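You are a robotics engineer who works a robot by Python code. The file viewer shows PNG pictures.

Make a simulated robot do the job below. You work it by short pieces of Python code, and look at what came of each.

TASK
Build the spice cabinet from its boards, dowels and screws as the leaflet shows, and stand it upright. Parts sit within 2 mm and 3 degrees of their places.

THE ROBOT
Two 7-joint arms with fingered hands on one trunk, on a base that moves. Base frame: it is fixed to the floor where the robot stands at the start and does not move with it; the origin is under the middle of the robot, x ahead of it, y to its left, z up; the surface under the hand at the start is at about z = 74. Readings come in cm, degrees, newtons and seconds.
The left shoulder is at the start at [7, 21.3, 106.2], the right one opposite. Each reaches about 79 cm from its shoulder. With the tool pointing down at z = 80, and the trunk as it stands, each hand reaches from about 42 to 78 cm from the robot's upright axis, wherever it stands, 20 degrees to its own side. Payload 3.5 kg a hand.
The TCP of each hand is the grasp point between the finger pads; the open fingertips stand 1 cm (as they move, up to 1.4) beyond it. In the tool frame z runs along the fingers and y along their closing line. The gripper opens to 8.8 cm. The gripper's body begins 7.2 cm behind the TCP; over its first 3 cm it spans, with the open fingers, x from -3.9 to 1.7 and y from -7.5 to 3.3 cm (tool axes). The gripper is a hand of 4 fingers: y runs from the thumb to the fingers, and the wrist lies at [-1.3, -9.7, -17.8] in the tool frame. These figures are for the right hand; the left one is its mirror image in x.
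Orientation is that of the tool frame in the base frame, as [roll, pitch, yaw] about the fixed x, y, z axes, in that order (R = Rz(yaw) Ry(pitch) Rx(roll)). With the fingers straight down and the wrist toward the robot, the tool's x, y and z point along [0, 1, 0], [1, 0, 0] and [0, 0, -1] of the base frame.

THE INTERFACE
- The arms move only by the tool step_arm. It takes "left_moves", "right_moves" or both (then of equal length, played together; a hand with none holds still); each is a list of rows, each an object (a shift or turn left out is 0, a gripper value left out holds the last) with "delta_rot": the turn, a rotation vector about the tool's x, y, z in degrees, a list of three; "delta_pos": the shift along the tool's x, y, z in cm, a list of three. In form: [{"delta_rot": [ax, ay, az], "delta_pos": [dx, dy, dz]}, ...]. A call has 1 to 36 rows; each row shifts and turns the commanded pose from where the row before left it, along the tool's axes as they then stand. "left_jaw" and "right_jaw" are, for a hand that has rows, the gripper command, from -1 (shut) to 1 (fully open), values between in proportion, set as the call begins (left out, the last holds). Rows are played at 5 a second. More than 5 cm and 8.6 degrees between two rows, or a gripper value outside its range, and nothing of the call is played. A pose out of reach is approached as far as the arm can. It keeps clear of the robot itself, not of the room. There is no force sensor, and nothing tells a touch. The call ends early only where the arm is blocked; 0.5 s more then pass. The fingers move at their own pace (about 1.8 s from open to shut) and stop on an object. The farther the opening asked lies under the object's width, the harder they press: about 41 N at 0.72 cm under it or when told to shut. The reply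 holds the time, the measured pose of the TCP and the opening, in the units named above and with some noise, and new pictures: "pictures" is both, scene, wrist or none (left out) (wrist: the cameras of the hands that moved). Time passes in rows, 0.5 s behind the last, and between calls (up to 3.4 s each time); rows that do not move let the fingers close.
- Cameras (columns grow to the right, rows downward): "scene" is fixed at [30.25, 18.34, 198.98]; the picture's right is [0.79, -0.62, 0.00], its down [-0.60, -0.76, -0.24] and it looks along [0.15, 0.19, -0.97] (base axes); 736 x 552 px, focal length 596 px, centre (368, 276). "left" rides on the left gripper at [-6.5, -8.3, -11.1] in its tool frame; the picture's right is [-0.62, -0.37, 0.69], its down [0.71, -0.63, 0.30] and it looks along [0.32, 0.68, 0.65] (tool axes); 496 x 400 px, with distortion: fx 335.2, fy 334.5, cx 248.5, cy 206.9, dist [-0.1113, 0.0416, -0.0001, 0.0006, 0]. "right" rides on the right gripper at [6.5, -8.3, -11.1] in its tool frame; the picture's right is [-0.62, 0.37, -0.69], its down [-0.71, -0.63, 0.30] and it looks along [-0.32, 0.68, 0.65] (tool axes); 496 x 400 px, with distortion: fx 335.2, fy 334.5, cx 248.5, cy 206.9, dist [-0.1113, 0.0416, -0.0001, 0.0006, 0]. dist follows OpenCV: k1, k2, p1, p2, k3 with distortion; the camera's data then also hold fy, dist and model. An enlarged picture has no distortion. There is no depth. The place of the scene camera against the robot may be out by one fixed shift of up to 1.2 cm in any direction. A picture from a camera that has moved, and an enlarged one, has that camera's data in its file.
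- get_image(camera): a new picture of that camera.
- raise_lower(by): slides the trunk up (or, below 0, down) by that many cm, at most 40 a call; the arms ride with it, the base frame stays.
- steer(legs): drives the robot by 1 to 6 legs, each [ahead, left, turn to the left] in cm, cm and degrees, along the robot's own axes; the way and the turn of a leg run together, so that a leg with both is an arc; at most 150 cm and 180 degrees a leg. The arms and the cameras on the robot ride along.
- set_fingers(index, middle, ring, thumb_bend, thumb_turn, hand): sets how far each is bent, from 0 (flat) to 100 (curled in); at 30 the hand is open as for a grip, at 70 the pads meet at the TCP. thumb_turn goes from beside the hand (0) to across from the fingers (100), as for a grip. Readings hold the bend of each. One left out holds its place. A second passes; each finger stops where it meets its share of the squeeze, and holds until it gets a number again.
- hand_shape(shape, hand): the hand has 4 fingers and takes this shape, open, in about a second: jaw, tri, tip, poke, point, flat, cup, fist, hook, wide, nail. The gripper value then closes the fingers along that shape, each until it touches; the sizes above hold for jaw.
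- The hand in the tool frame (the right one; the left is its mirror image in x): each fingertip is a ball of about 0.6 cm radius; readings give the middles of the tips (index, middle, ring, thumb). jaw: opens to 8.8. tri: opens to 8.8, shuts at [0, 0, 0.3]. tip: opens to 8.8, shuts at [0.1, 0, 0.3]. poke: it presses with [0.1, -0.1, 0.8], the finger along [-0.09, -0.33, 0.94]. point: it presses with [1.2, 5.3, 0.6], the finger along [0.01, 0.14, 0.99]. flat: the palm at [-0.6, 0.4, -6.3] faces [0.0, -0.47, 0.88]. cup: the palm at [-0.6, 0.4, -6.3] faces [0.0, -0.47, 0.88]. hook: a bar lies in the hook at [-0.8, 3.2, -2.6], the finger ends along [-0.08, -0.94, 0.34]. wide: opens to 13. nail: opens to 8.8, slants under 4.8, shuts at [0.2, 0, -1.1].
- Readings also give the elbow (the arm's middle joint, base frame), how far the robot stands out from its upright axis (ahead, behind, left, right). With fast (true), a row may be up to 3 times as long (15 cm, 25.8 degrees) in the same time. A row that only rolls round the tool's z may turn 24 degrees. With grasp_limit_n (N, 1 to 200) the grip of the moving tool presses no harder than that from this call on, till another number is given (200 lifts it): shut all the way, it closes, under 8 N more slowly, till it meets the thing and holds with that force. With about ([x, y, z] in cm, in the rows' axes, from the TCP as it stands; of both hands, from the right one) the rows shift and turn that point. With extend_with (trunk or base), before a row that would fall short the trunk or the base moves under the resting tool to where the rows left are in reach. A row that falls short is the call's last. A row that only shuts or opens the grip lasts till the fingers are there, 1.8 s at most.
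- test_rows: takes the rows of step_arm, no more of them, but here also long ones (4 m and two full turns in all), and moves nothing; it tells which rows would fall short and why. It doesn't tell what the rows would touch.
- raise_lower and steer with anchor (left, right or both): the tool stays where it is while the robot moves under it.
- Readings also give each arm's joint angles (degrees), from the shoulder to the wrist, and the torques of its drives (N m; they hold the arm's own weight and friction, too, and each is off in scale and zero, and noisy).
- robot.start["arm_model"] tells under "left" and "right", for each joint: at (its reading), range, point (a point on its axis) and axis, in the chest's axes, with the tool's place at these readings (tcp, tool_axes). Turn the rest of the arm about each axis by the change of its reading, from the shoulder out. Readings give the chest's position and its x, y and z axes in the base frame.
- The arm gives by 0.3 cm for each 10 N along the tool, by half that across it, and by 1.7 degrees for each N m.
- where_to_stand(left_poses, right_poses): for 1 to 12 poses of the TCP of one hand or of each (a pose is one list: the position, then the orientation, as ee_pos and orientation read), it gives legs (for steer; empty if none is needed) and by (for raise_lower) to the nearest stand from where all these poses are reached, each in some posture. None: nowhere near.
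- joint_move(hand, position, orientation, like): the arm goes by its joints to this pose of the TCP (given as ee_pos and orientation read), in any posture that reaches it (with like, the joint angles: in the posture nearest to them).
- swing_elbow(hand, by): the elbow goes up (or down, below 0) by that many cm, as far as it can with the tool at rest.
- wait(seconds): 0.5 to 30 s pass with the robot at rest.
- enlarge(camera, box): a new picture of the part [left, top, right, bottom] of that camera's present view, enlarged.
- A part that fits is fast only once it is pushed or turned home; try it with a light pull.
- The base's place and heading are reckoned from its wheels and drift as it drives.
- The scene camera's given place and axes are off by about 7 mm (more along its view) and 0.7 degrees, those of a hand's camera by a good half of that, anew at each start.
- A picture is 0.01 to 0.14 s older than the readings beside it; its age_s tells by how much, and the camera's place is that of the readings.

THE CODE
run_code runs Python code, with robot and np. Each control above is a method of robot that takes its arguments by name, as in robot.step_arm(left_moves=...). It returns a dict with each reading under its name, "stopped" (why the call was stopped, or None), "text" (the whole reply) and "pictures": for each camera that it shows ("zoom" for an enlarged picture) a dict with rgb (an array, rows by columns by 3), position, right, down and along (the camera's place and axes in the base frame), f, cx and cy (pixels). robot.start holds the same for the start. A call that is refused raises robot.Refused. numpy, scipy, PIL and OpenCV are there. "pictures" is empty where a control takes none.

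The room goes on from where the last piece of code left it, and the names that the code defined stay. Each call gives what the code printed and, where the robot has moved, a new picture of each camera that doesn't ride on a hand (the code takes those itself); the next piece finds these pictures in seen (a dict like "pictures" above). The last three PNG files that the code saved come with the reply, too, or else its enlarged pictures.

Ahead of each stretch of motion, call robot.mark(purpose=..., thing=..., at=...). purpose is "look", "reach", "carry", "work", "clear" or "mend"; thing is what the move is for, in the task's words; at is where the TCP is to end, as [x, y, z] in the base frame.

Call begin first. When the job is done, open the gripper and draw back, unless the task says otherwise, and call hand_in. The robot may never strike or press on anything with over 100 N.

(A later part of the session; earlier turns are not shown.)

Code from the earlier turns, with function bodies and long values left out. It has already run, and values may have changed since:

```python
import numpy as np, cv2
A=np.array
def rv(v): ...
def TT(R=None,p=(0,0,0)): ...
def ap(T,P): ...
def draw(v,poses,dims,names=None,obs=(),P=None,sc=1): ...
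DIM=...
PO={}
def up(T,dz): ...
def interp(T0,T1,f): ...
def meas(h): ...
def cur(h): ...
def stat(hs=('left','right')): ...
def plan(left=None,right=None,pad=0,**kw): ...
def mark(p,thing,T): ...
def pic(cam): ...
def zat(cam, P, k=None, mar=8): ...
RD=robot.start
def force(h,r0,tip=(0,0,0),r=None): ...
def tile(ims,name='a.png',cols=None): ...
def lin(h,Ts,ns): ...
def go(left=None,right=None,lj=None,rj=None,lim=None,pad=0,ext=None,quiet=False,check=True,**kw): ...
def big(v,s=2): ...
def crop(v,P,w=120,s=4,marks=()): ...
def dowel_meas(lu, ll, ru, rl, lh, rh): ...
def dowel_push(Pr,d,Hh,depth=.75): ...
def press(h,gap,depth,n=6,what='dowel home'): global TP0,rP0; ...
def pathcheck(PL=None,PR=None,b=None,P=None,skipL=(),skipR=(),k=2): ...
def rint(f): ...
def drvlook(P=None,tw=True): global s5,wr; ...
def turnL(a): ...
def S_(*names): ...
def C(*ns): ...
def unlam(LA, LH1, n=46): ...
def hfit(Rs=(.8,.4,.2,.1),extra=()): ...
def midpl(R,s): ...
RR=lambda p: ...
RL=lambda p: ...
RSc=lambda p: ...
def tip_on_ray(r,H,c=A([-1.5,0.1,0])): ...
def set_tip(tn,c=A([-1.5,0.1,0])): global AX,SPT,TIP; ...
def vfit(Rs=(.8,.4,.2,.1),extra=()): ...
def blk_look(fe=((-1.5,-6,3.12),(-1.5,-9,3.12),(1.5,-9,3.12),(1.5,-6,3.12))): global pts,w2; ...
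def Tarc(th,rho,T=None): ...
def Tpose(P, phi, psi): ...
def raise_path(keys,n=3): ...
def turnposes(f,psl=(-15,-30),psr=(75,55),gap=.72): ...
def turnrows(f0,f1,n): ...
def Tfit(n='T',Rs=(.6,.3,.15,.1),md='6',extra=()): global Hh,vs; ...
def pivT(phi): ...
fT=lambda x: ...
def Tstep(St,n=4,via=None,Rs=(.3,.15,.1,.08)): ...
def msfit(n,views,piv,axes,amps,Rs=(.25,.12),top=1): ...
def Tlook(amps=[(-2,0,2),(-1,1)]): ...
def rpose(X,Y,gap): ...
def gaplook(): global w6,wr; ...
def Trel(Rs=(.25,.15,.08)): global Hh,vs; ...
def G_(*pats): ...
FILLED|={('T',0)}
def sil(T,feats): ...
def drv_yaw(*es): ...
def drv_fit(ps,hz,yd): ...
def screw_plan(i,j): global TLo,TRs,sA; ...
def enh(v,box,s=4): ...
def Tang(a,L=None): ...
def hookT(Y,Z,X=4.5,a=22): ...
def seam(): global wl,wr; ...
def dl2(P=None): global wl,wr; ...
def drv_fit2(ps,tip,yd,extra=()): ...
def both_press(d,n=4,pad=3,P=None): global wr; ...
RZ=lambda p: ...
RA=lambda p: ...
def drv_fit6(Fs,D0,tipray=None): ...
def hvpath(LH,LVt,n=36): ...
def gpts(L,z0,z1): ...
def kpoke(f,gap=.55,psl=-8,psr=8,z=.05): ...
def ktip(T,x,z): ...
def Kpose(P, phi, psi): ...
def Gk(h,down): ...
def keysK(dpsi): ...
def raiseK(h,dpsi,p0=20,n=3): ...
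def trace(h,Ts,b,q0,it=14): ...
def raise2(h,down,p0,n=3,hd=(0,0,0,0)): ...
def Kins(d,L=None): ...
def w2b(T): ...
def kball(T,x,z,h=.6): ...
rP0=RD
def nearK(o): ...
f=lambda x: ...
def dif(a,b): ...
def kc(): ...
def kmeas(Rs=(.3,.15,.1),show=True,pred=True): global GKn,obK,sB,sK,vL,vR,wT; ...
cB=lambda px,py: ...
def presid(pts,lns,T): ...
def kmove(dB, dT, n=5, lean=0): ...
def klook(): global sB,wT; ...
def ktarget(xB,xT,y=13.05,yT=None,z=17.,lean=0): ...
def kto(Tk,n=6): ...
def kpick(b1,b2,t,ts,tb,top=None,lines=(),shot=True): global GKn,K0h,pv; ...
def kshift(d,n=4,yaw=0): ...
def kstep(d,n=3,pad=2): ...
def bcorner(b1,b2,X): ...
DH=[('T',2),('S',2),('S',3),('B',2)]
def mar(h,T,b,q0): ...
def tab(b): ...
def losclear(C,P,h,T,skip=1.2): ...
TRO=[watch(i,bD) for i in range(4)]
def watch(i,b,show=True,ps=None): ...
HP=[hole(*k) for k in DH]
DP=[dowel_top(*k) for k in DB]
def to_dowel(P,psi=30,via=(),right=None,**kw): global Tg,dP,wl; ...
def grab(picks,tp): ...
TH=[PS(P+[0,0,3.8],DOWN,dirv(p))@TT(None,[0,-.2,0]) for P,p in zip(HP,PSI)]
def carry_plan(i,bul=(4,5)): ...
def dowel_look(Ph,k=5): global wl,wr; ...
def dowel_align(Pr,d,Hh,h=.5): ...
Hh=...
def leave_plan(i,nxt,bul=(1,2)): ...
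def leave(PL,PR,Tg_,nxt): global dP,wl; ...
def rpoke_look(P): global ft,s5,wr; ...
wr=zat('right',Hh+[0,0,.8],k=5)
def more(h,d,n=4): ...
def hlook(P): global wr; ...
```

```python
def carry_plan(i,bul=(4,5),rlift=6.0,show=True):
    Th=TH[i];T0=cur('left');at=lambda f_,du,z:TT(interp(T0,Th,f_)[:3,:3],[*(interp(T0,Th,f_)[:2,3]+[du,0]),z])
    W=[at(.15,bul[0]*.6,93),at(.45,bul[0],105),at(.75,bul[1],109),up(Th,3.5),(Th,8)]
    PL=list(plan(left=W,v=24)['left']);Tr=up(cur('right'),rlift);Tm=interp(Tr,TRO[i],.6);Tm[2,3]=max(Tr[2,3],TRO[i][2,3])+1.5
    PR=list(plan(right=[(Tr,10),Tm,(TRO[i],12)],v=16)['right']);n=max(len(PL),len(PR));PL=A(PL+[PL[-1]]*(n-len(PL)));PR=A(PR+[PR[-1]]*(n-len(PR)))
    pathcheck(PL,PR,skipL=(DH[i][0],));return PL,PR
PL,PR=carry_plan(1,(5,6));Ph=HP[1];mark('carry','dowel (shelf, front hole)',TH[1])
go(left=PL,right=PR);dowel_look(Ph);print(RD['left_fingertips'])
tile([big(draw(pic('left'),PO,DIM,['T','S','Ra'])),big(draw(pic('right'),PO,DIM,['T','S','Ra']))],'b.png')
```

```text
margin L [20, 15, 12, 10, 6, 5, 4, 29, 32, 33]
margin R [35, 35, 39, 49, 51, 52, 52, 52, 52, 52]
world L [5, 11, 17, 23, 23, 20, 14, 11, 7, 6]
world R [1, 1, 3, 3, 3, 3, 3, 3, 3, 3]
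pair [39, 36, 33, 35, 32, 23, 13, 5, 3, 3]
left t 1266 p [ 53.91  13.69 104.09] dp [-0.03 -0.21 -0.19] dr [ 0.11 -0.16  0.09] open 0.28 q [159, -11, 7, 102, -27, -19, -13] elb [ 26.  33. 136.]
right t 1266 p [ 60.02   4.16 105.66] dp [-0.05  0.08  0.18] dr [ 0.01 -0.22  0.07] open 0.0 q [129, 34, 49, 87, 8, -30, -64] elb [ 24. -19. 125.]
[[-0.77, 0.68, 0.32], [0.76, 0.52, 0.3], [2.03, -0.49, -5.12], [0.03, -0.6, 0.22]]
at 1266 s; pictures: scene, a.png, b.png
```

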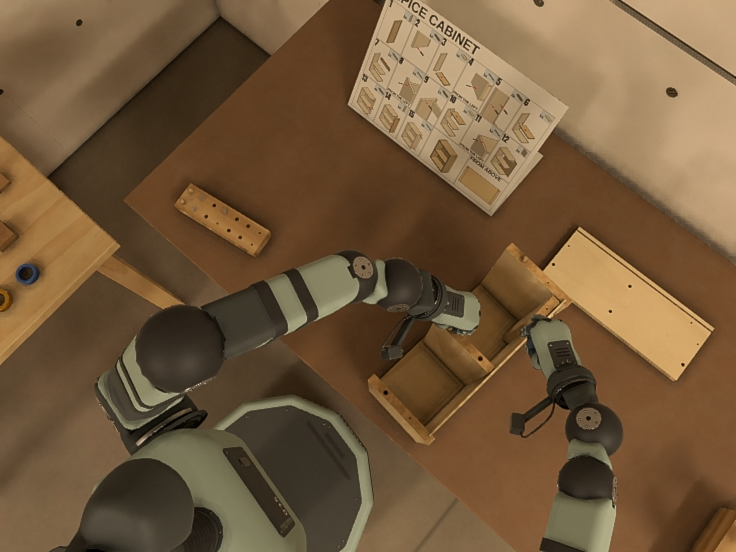

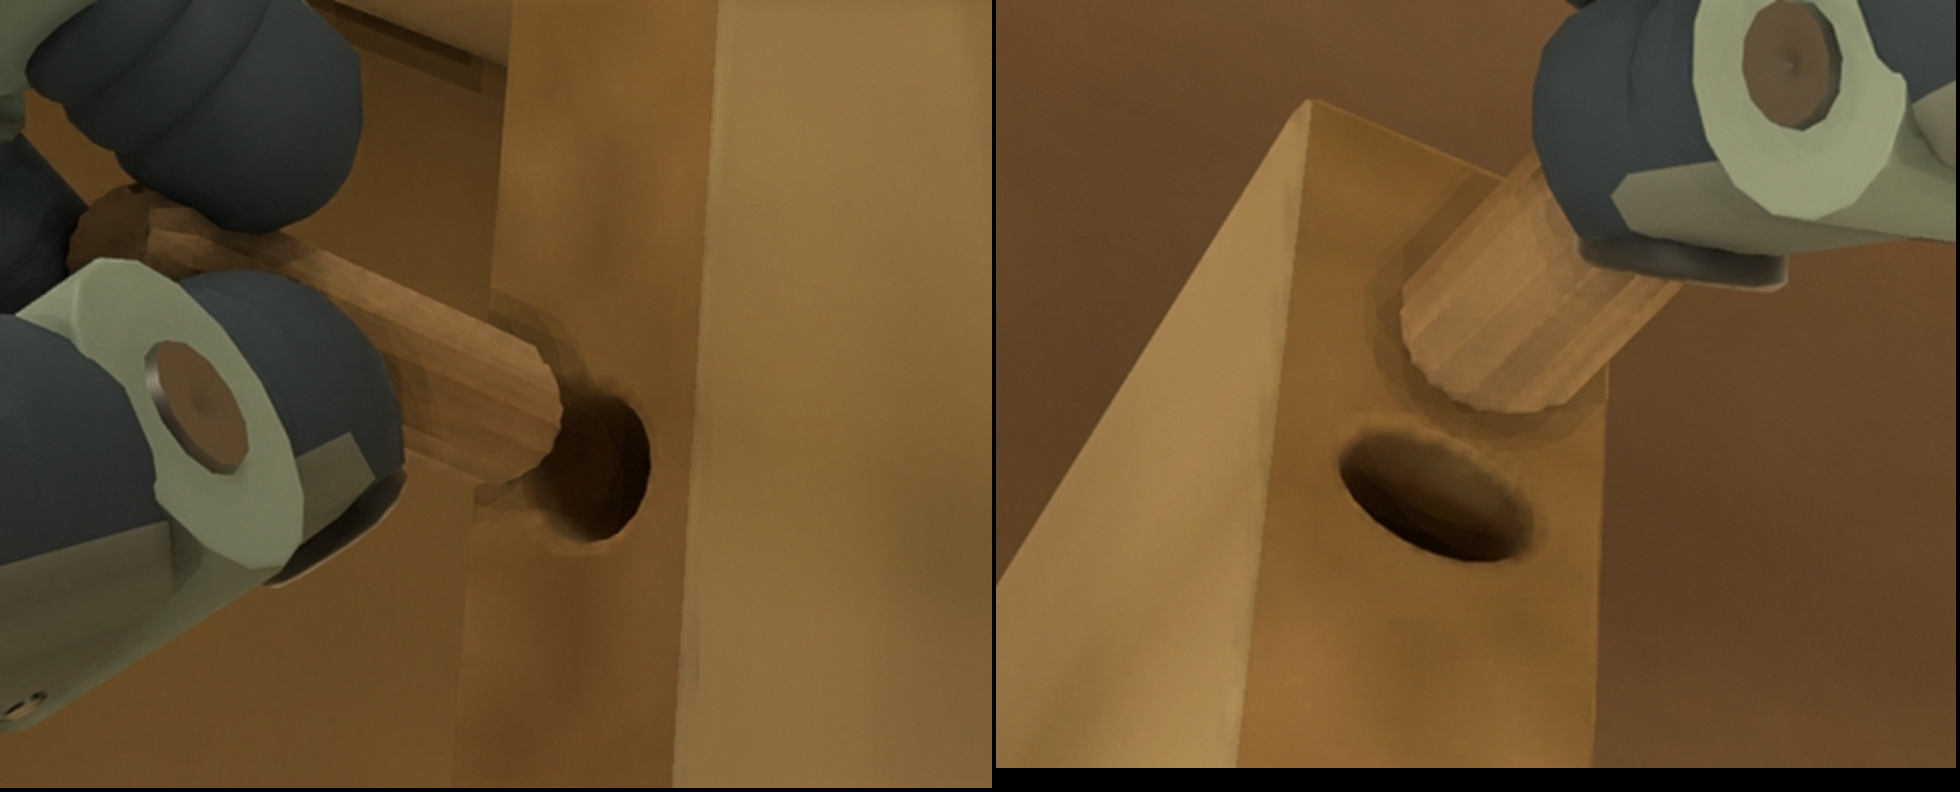

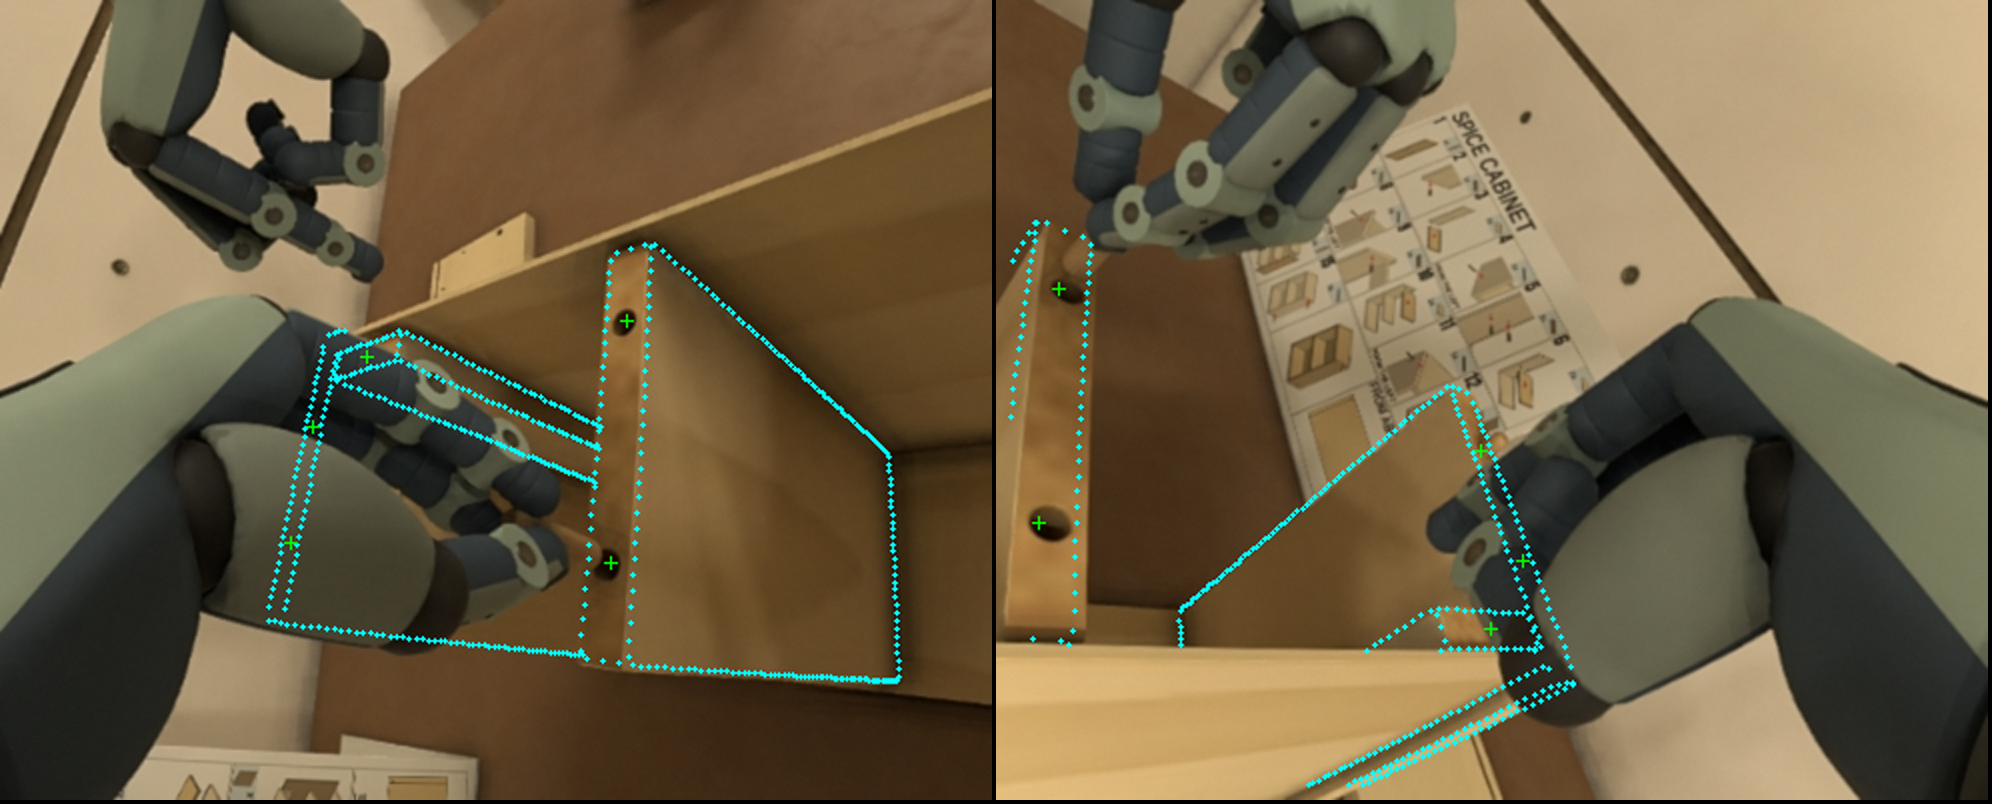

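```python
Pr,d,Hh=dowel_meas([(285,233),(535,346)],[(405,456),(480,484)],[(1530,155),(1405,288)],[(1678,287),(1566,402)],(590,468),(1436,494))
assert -d[2]>.98
dowel_align(Pr,d,Hh)
```

```text
dir [-0.064  0.113 -0.992] lean 7.4 rim-hole [-0.24 -0.1   1.09] [0.058 0.058 0.051 0.051] hole [ 54.28  13.8  100.39] in hand [0.22 0.1  2.8 ] [ 0.011 -0.128  0.992]
left t 1267 p [ 53.91  14.25 103.52] dp [-0.09 -0.06 -0.14] dr [0.33 0.07 0.03] open 0.28 q [160, -8, 6, 109, -29, -8, -18] elb [ 26.  35. 137.]
at 1267 s; pictures: scene, a.png
```

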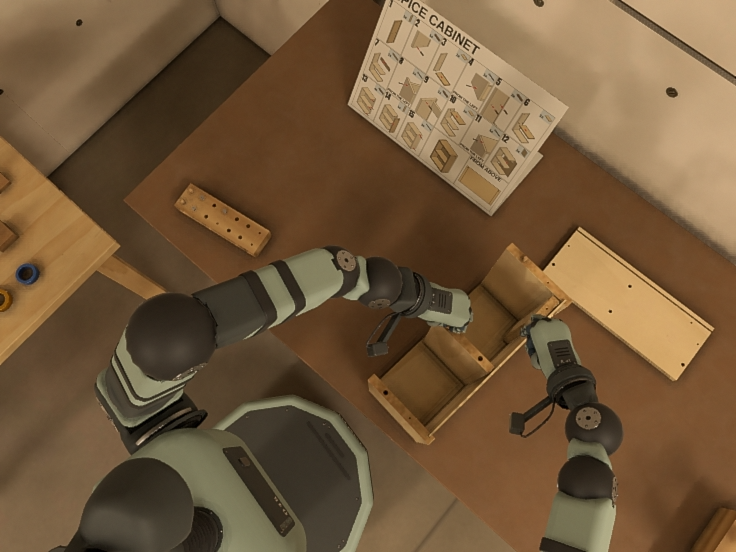

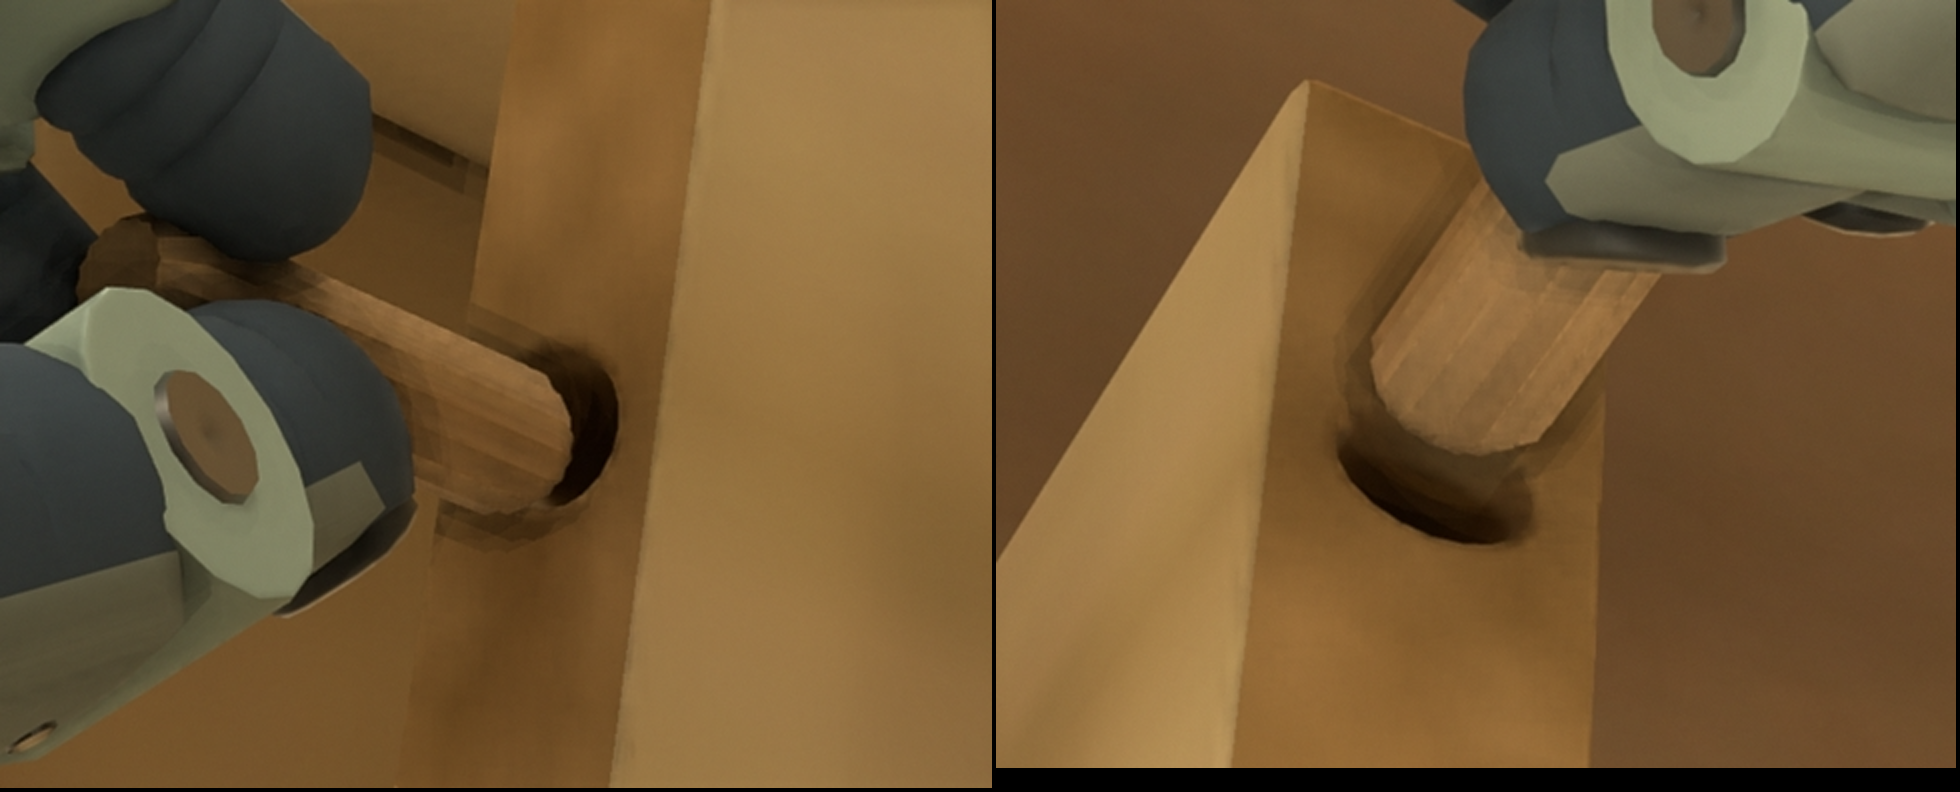

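```python
Pr,d,Hh=dowel_meas([(295,261),(545,375)],[(415,484),(490,513)],[(1485,182),(1375,348)],[(1660,276),(1541,440)],(558,430),(1436,476))
assert np.linalg.norm((Pr-Hh)[:2])<.3 and -d[2]>.995
dowel_push(Pr,d,Hh,.7)
```

```text
dir [ 0.     0.004 -1.   ] lean 0.2 rim-hole [-0.05  0.19  0.38] [0.043 0.043 0.038 0.038] hole [ 54.22  13.66 100.52] in hand [0.13 0.   2.66] [ 0.016 -0.13   0.991]
left t 1269 p [ 54.04  14.14 102.41] dp [-0.01  0.01 -0.17] dr [0.15 0.12 0.03] open 0.34 q [158, -8, 6, 110, -29, -7, -19] elb [ 27.  34. 136.]
[[-0.79, 0.65, 0.28], [0.79, 0.47, 0.22], [2.03, -0.49, -5.12], [0.03, -0.6, 0.22]]
at 1269 s; pictures: scene, a.png
```

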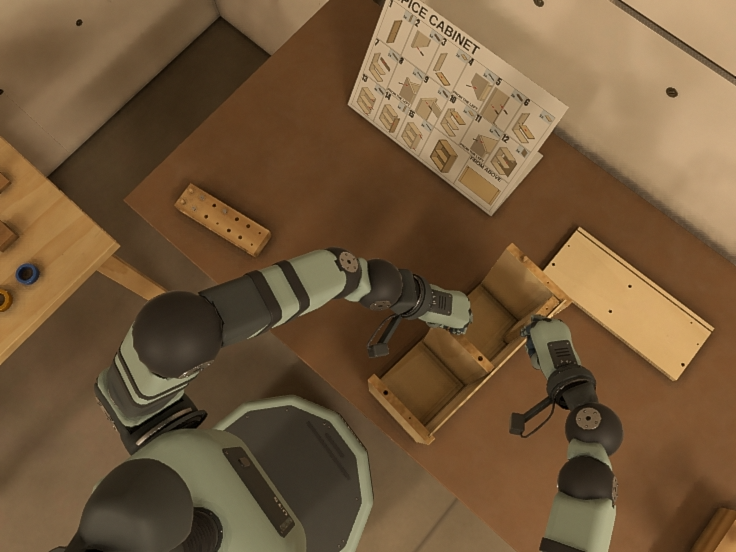

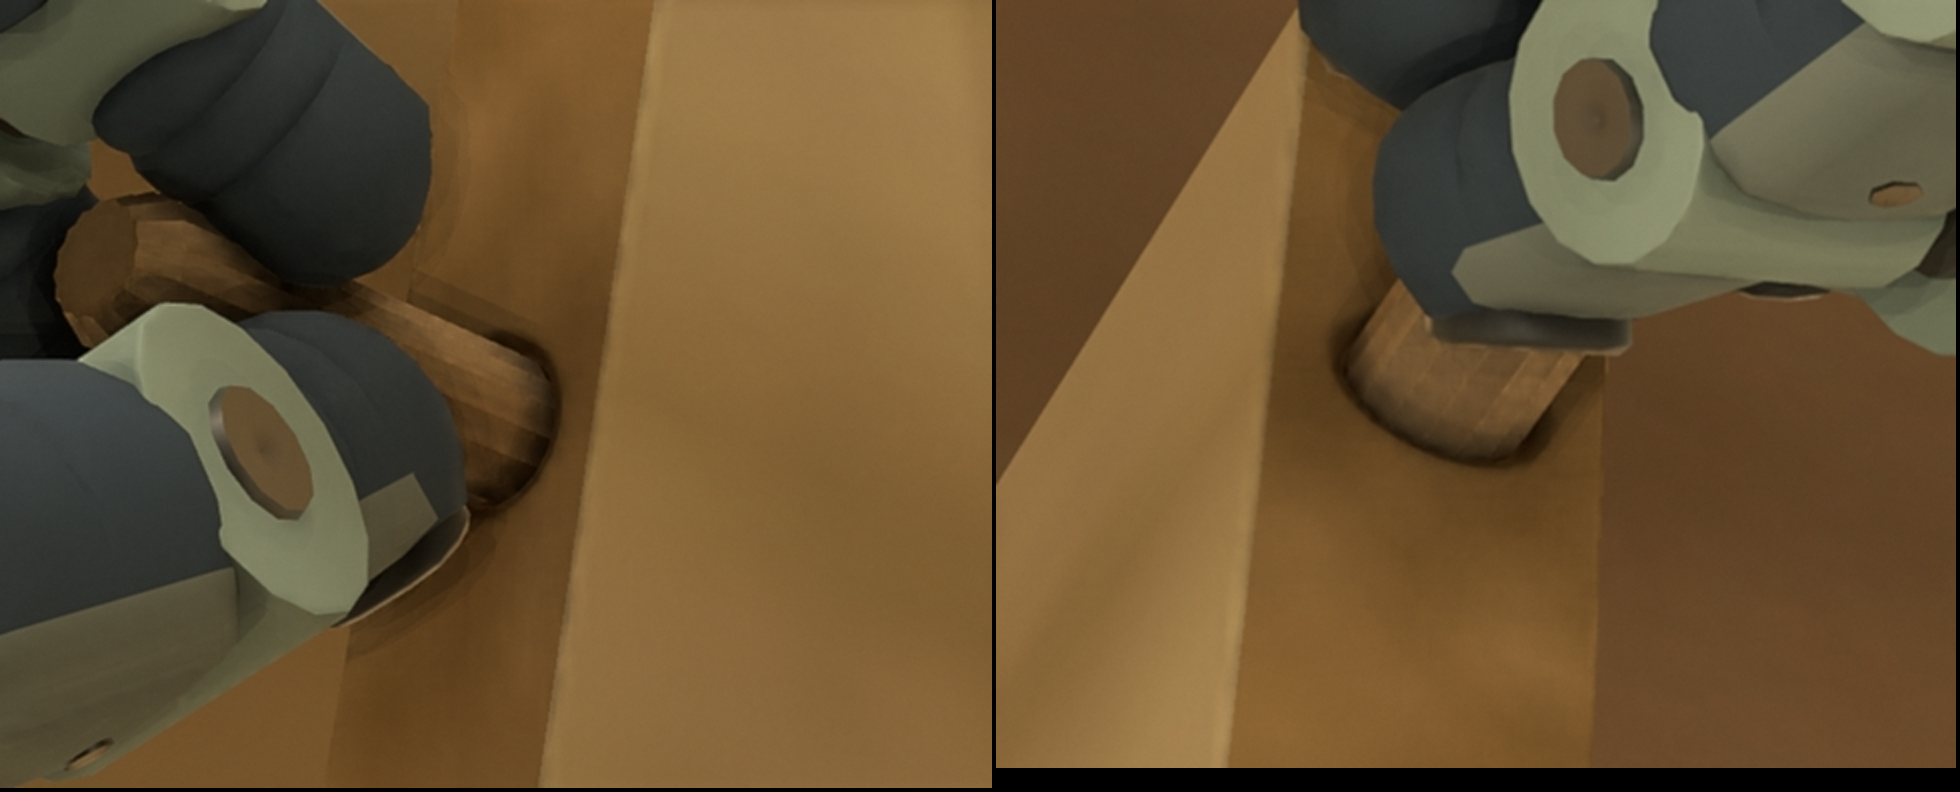

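```python
FILLED.add(DH[1]);PL,PR,Tg_=leave_plan(1,DP[2],bul=(5,6));leave(PL,PR,Tg_,DP[2])
blk_look(fe=((-1.5,0,3.12),(-1.5,3,3.12),(1.5,3,3.12)));rpoke_look(Hh+[0,0,2.65])
```

```text
margin L [35, 36, 30, 20, 8, 3, 24, 32, 34]
margin R [47, 50, 51, 51, 51, 49, 49, 49, 49]
world L [6, 6, 12, 19, 26, 22, 14, 8, 5]
world R [3, 3, 3, 3, 4, 3, 2, 2, 2]
pair [4, 4, 7, 20, 29, 33, 42, 48, 49]
left t 1276 p [45.44 75.48 80.06] dp [-0.08 -0.04 -0.09] dr [0.21 0.24 0.09] open 1.62 q [138, 42, -57, 108, -29, 19, -20] elb [ 33.  60. 124.]
right t 1276 p [ 54.28  13.33 104.86] dp [-0.02 -0.1   0.02] dr [-0.11  0.1  -0.11] open 0.0 q [129, 30, 52, 96, 4, -30, -65] elb [ 26. -17. 125.]
ball-hole [-0.12 -0.19  4.  ]
at 1276 s; pictures: scene, a.png, b.png
```

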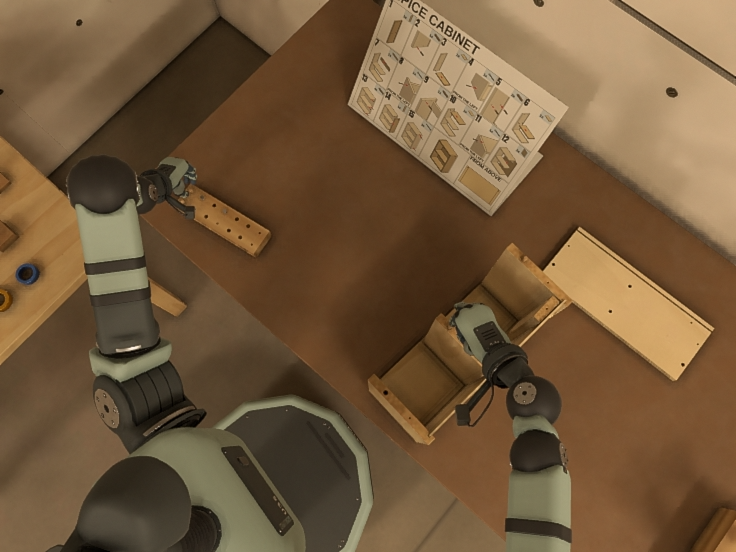

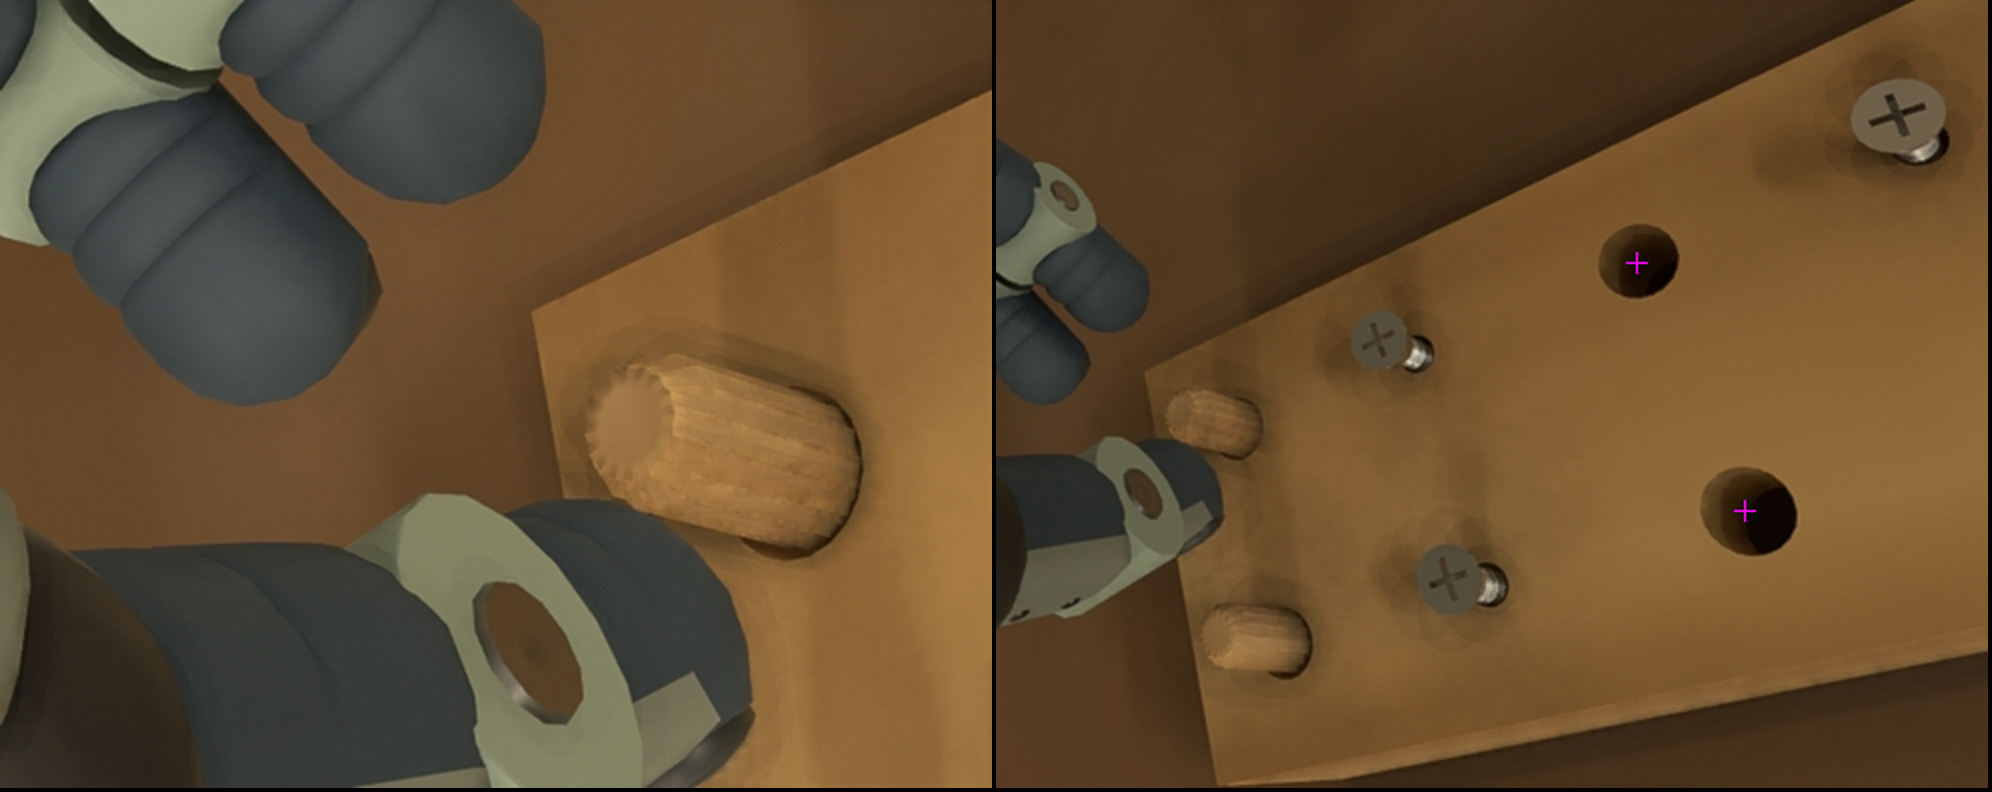

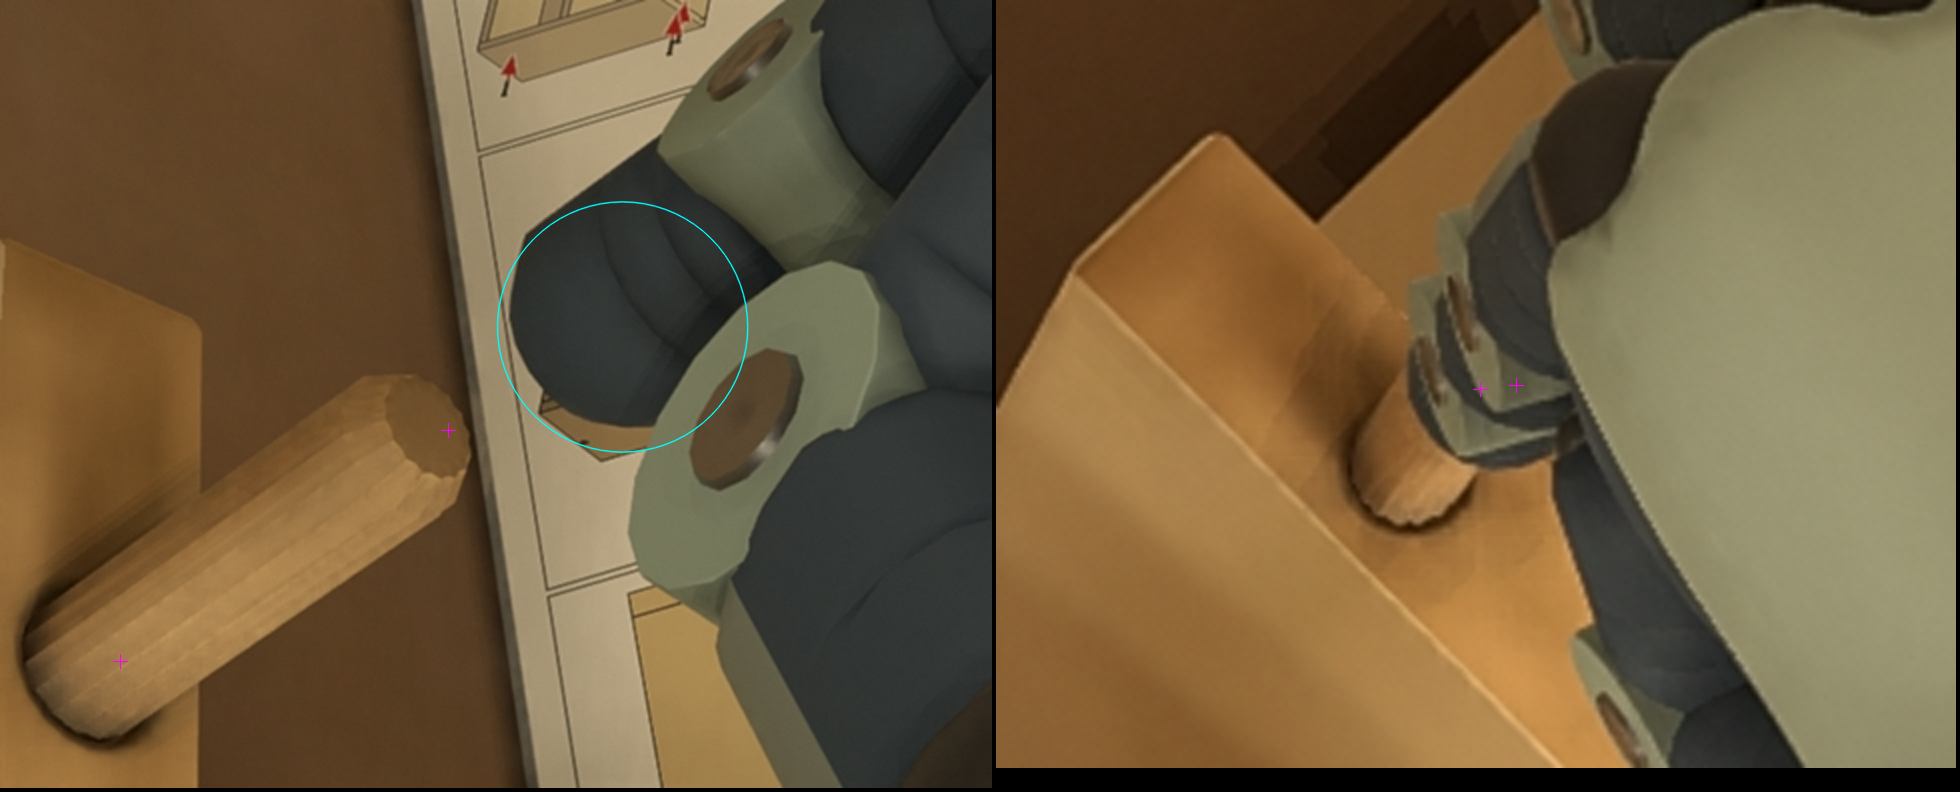

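```python
pts=ap(PO['blk'],A([(-1.5,3,3.12),(1.5,3,3.12),(-1.5,6,3.12),(1.5,6,3.12)]))
grab([(1749,511),(1638,261),(1487,584),(1415,353)],(631,423))
press('right',.75,4.0,n=11);print('lag',(meas('right')[:3,3]-cur('right')[:3,3]).round(2));hlook(Hh)
```

```text
[-0.03 -0.07  0.16] [0.014, 0.011, 0.007, 0.011]
[-0.04  0.11  1.57]
left open 0.5 [[-0.69, 0.84, 0.24], [0.73, 0.69, 0.36], [2.08, -0.59, -5.01], [-0.04, -0.72, 0.18]] [69.0, 70.0, 98.0, 68.0, 100.0]
left t 1280 p [45.53 75.51 82.42] dp [-0.1  -0.03  0.04] dr [0.12 0.19 0.09] open 0.47 q [141, 39, -60, 109, -30, 16, -19] elb [ 33.  59. 126.]
[[-0.69, 0.84, 0.24], [0.73, 0.69, 0.36], [2.11, -0.63, -5.08], [-0.04, -0.72, 0.18]] [69.0, 70.0, 98.0, 68.0, 100.0]
F [ -4.4  -5.9 -30.3] moved [ 0.1   0.35 -2.63] [0.17, 0.02, 0.2]
lag [0.09 0.27 2.14]
at 1283 s; pictures: scene, a.png, b.png
```

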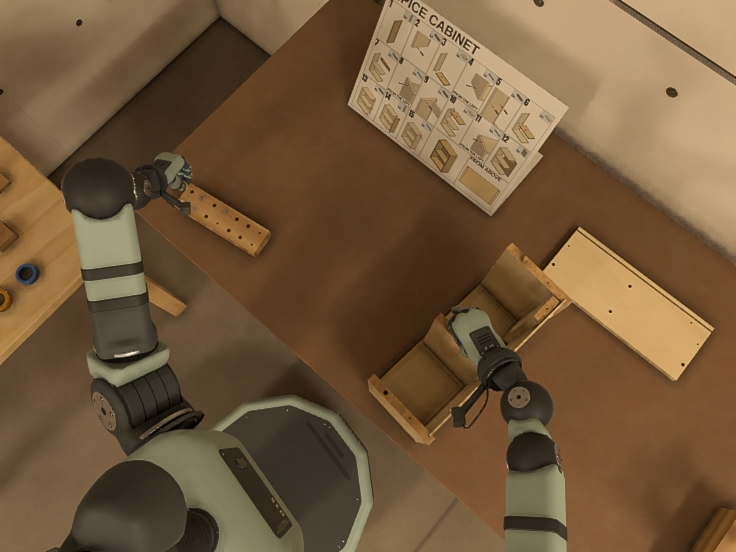

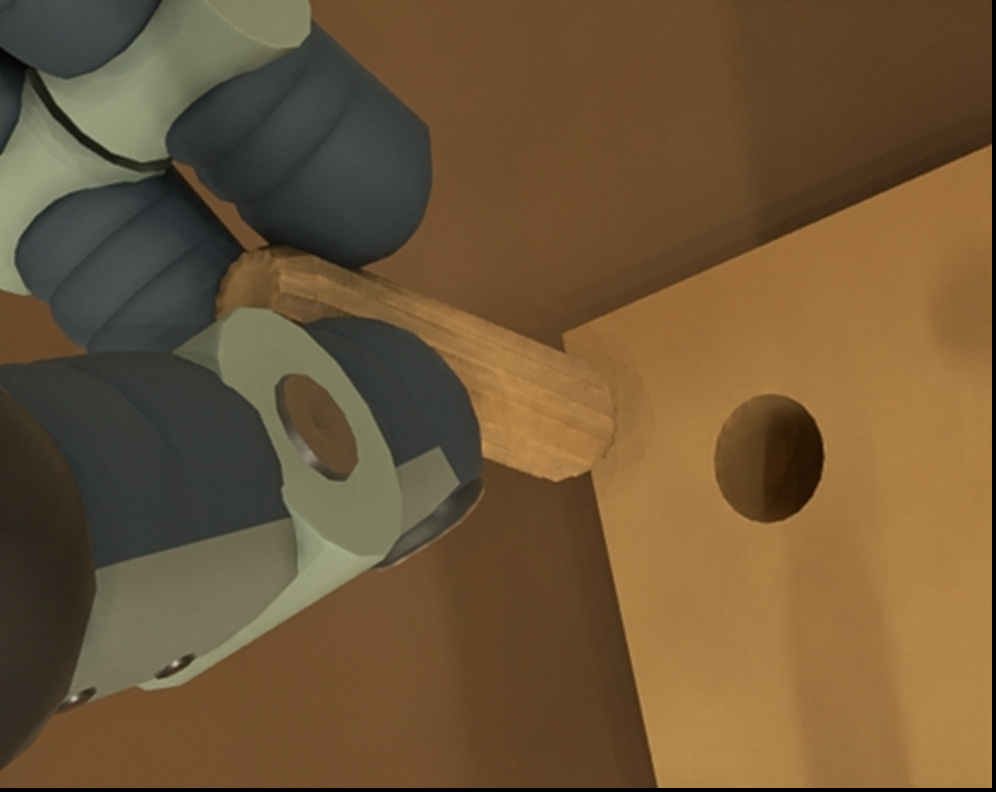

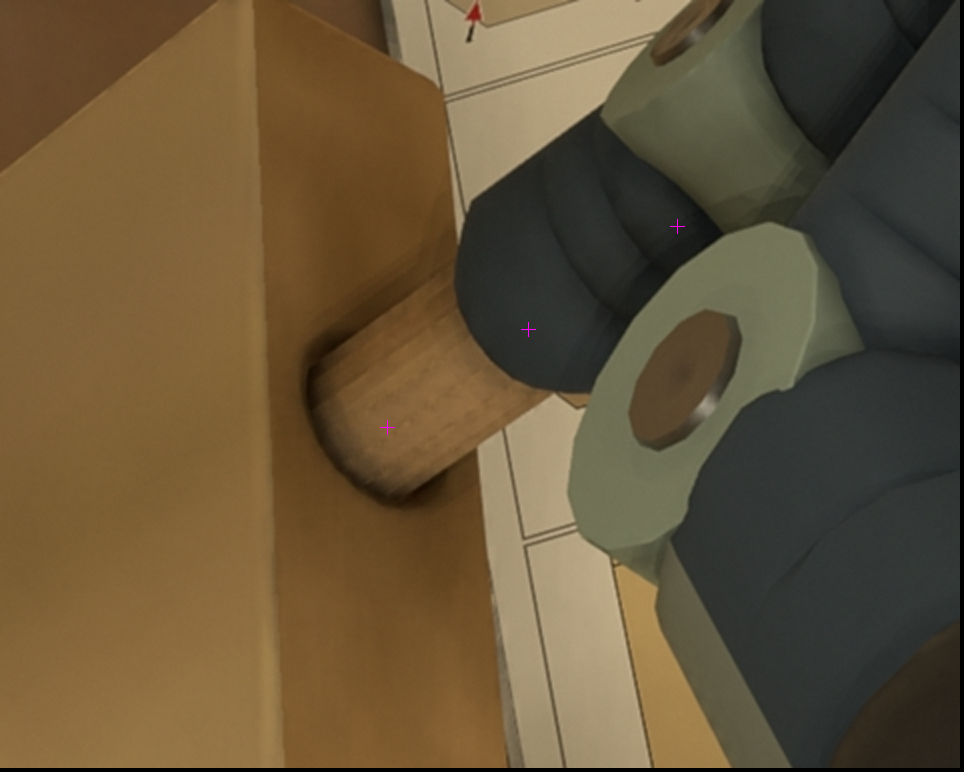

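```python
more('right',.9,4);hlook(Hh);print((ap(meas('right'),RD['right_fingertips'][0])-Hh).round(2))
```

```text
F [ -4.4  -6.1 -39.7] moved [-0.16 -0.1  -0.31] lag [-0.07  0.17  2.73] [0.2, 0.02, 0.32] chest [-1.12, 22.41, 110.2] [-0.0024, 0.0008, 1.0]
[-0.13  0.16  1.13]
at 1284 s; pictures: scene, b.png
```

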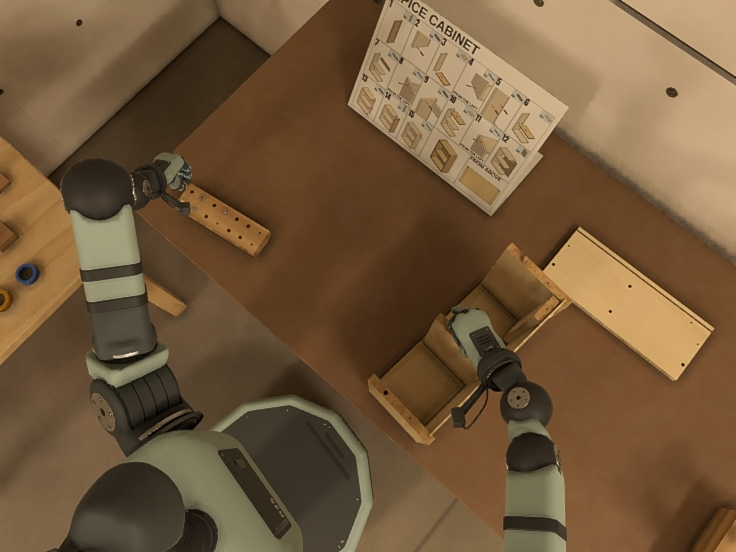

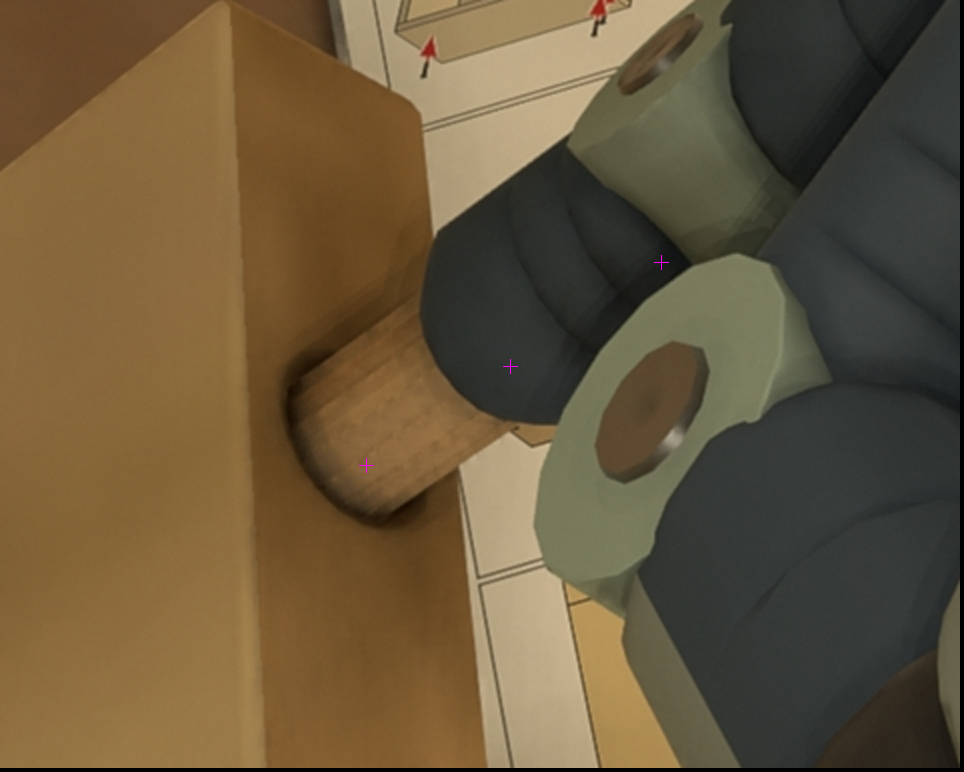

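```python
H1=Hh.copy();TH[2]=TH[2]@TT(None,[0,0,2.8])@TT(rv([-5,0,0]))@TT(None,[0,0,-2.8])
PL,PR=carry_plan(2,(7,8),rlift=5);Ph=HP[2];mark('carry','dowel (shelf, rear hole)',TH[2])
go(left=PL,right=PR);dowel_look(Ph);print(RD['left_fingertips'])
def dheights(cam,ids,k=6):
    ims=[]
    for i in ids:
        v=zat(cam,HP[i]+[0,0,.5],k=k);ims.append(crop(v,HP[i]+[0,0,.5],w=120,s=3,marks=[HP[i]+[0,0,z] for z in(0,1)]));DV[i]=v
    tile(ims,'b.png')
DV={};dheights('right',[0,1])
```

```text
margin L [35, 29, 24, 18, 10, 7, 5, 26, 30, 34, 35, 35]
margin R [46, 47, 51, 52, 53, 52, 51, 51, 51, 51, 51, 51]
world L [5, 10, 16, 20, 26, 22, 17, 12, 9, 5, 3, 3]
world R [-1, 0, 2, 2, 3, 2, 2, 2, 2, 2, 2, 2]
pair [37, 35, 34, 37, 36, 31, 21, 12, 6, 3, 4, 4]
left t 1290 p [ 52.92   7.11 104.07] dp [-0.17  0.08 -0.2 ] dr [ 0.28 -0.05  0.09] open 0.43 q [157, -10, 21, 100, -14, -14, -12] elb [ 27.  33. 136.]
right t 1290 p [ 62.93   1.46 102.5 ] dp [-0.13 -0.09  0.02] dr [-0.11  0.1  -0.01] open 0.0 q [116, 28, 49, 62, -1, -55, -73] elb [ 29. -17. 120.]
[[-0.72, 0.78, 0.29], [0.78, 0.59, 0.34], [2.11, -0.63, -5.08], [0.03, -0.63, 0.26]]
at 1290 s; pictures: scene, a.png, b.png
```

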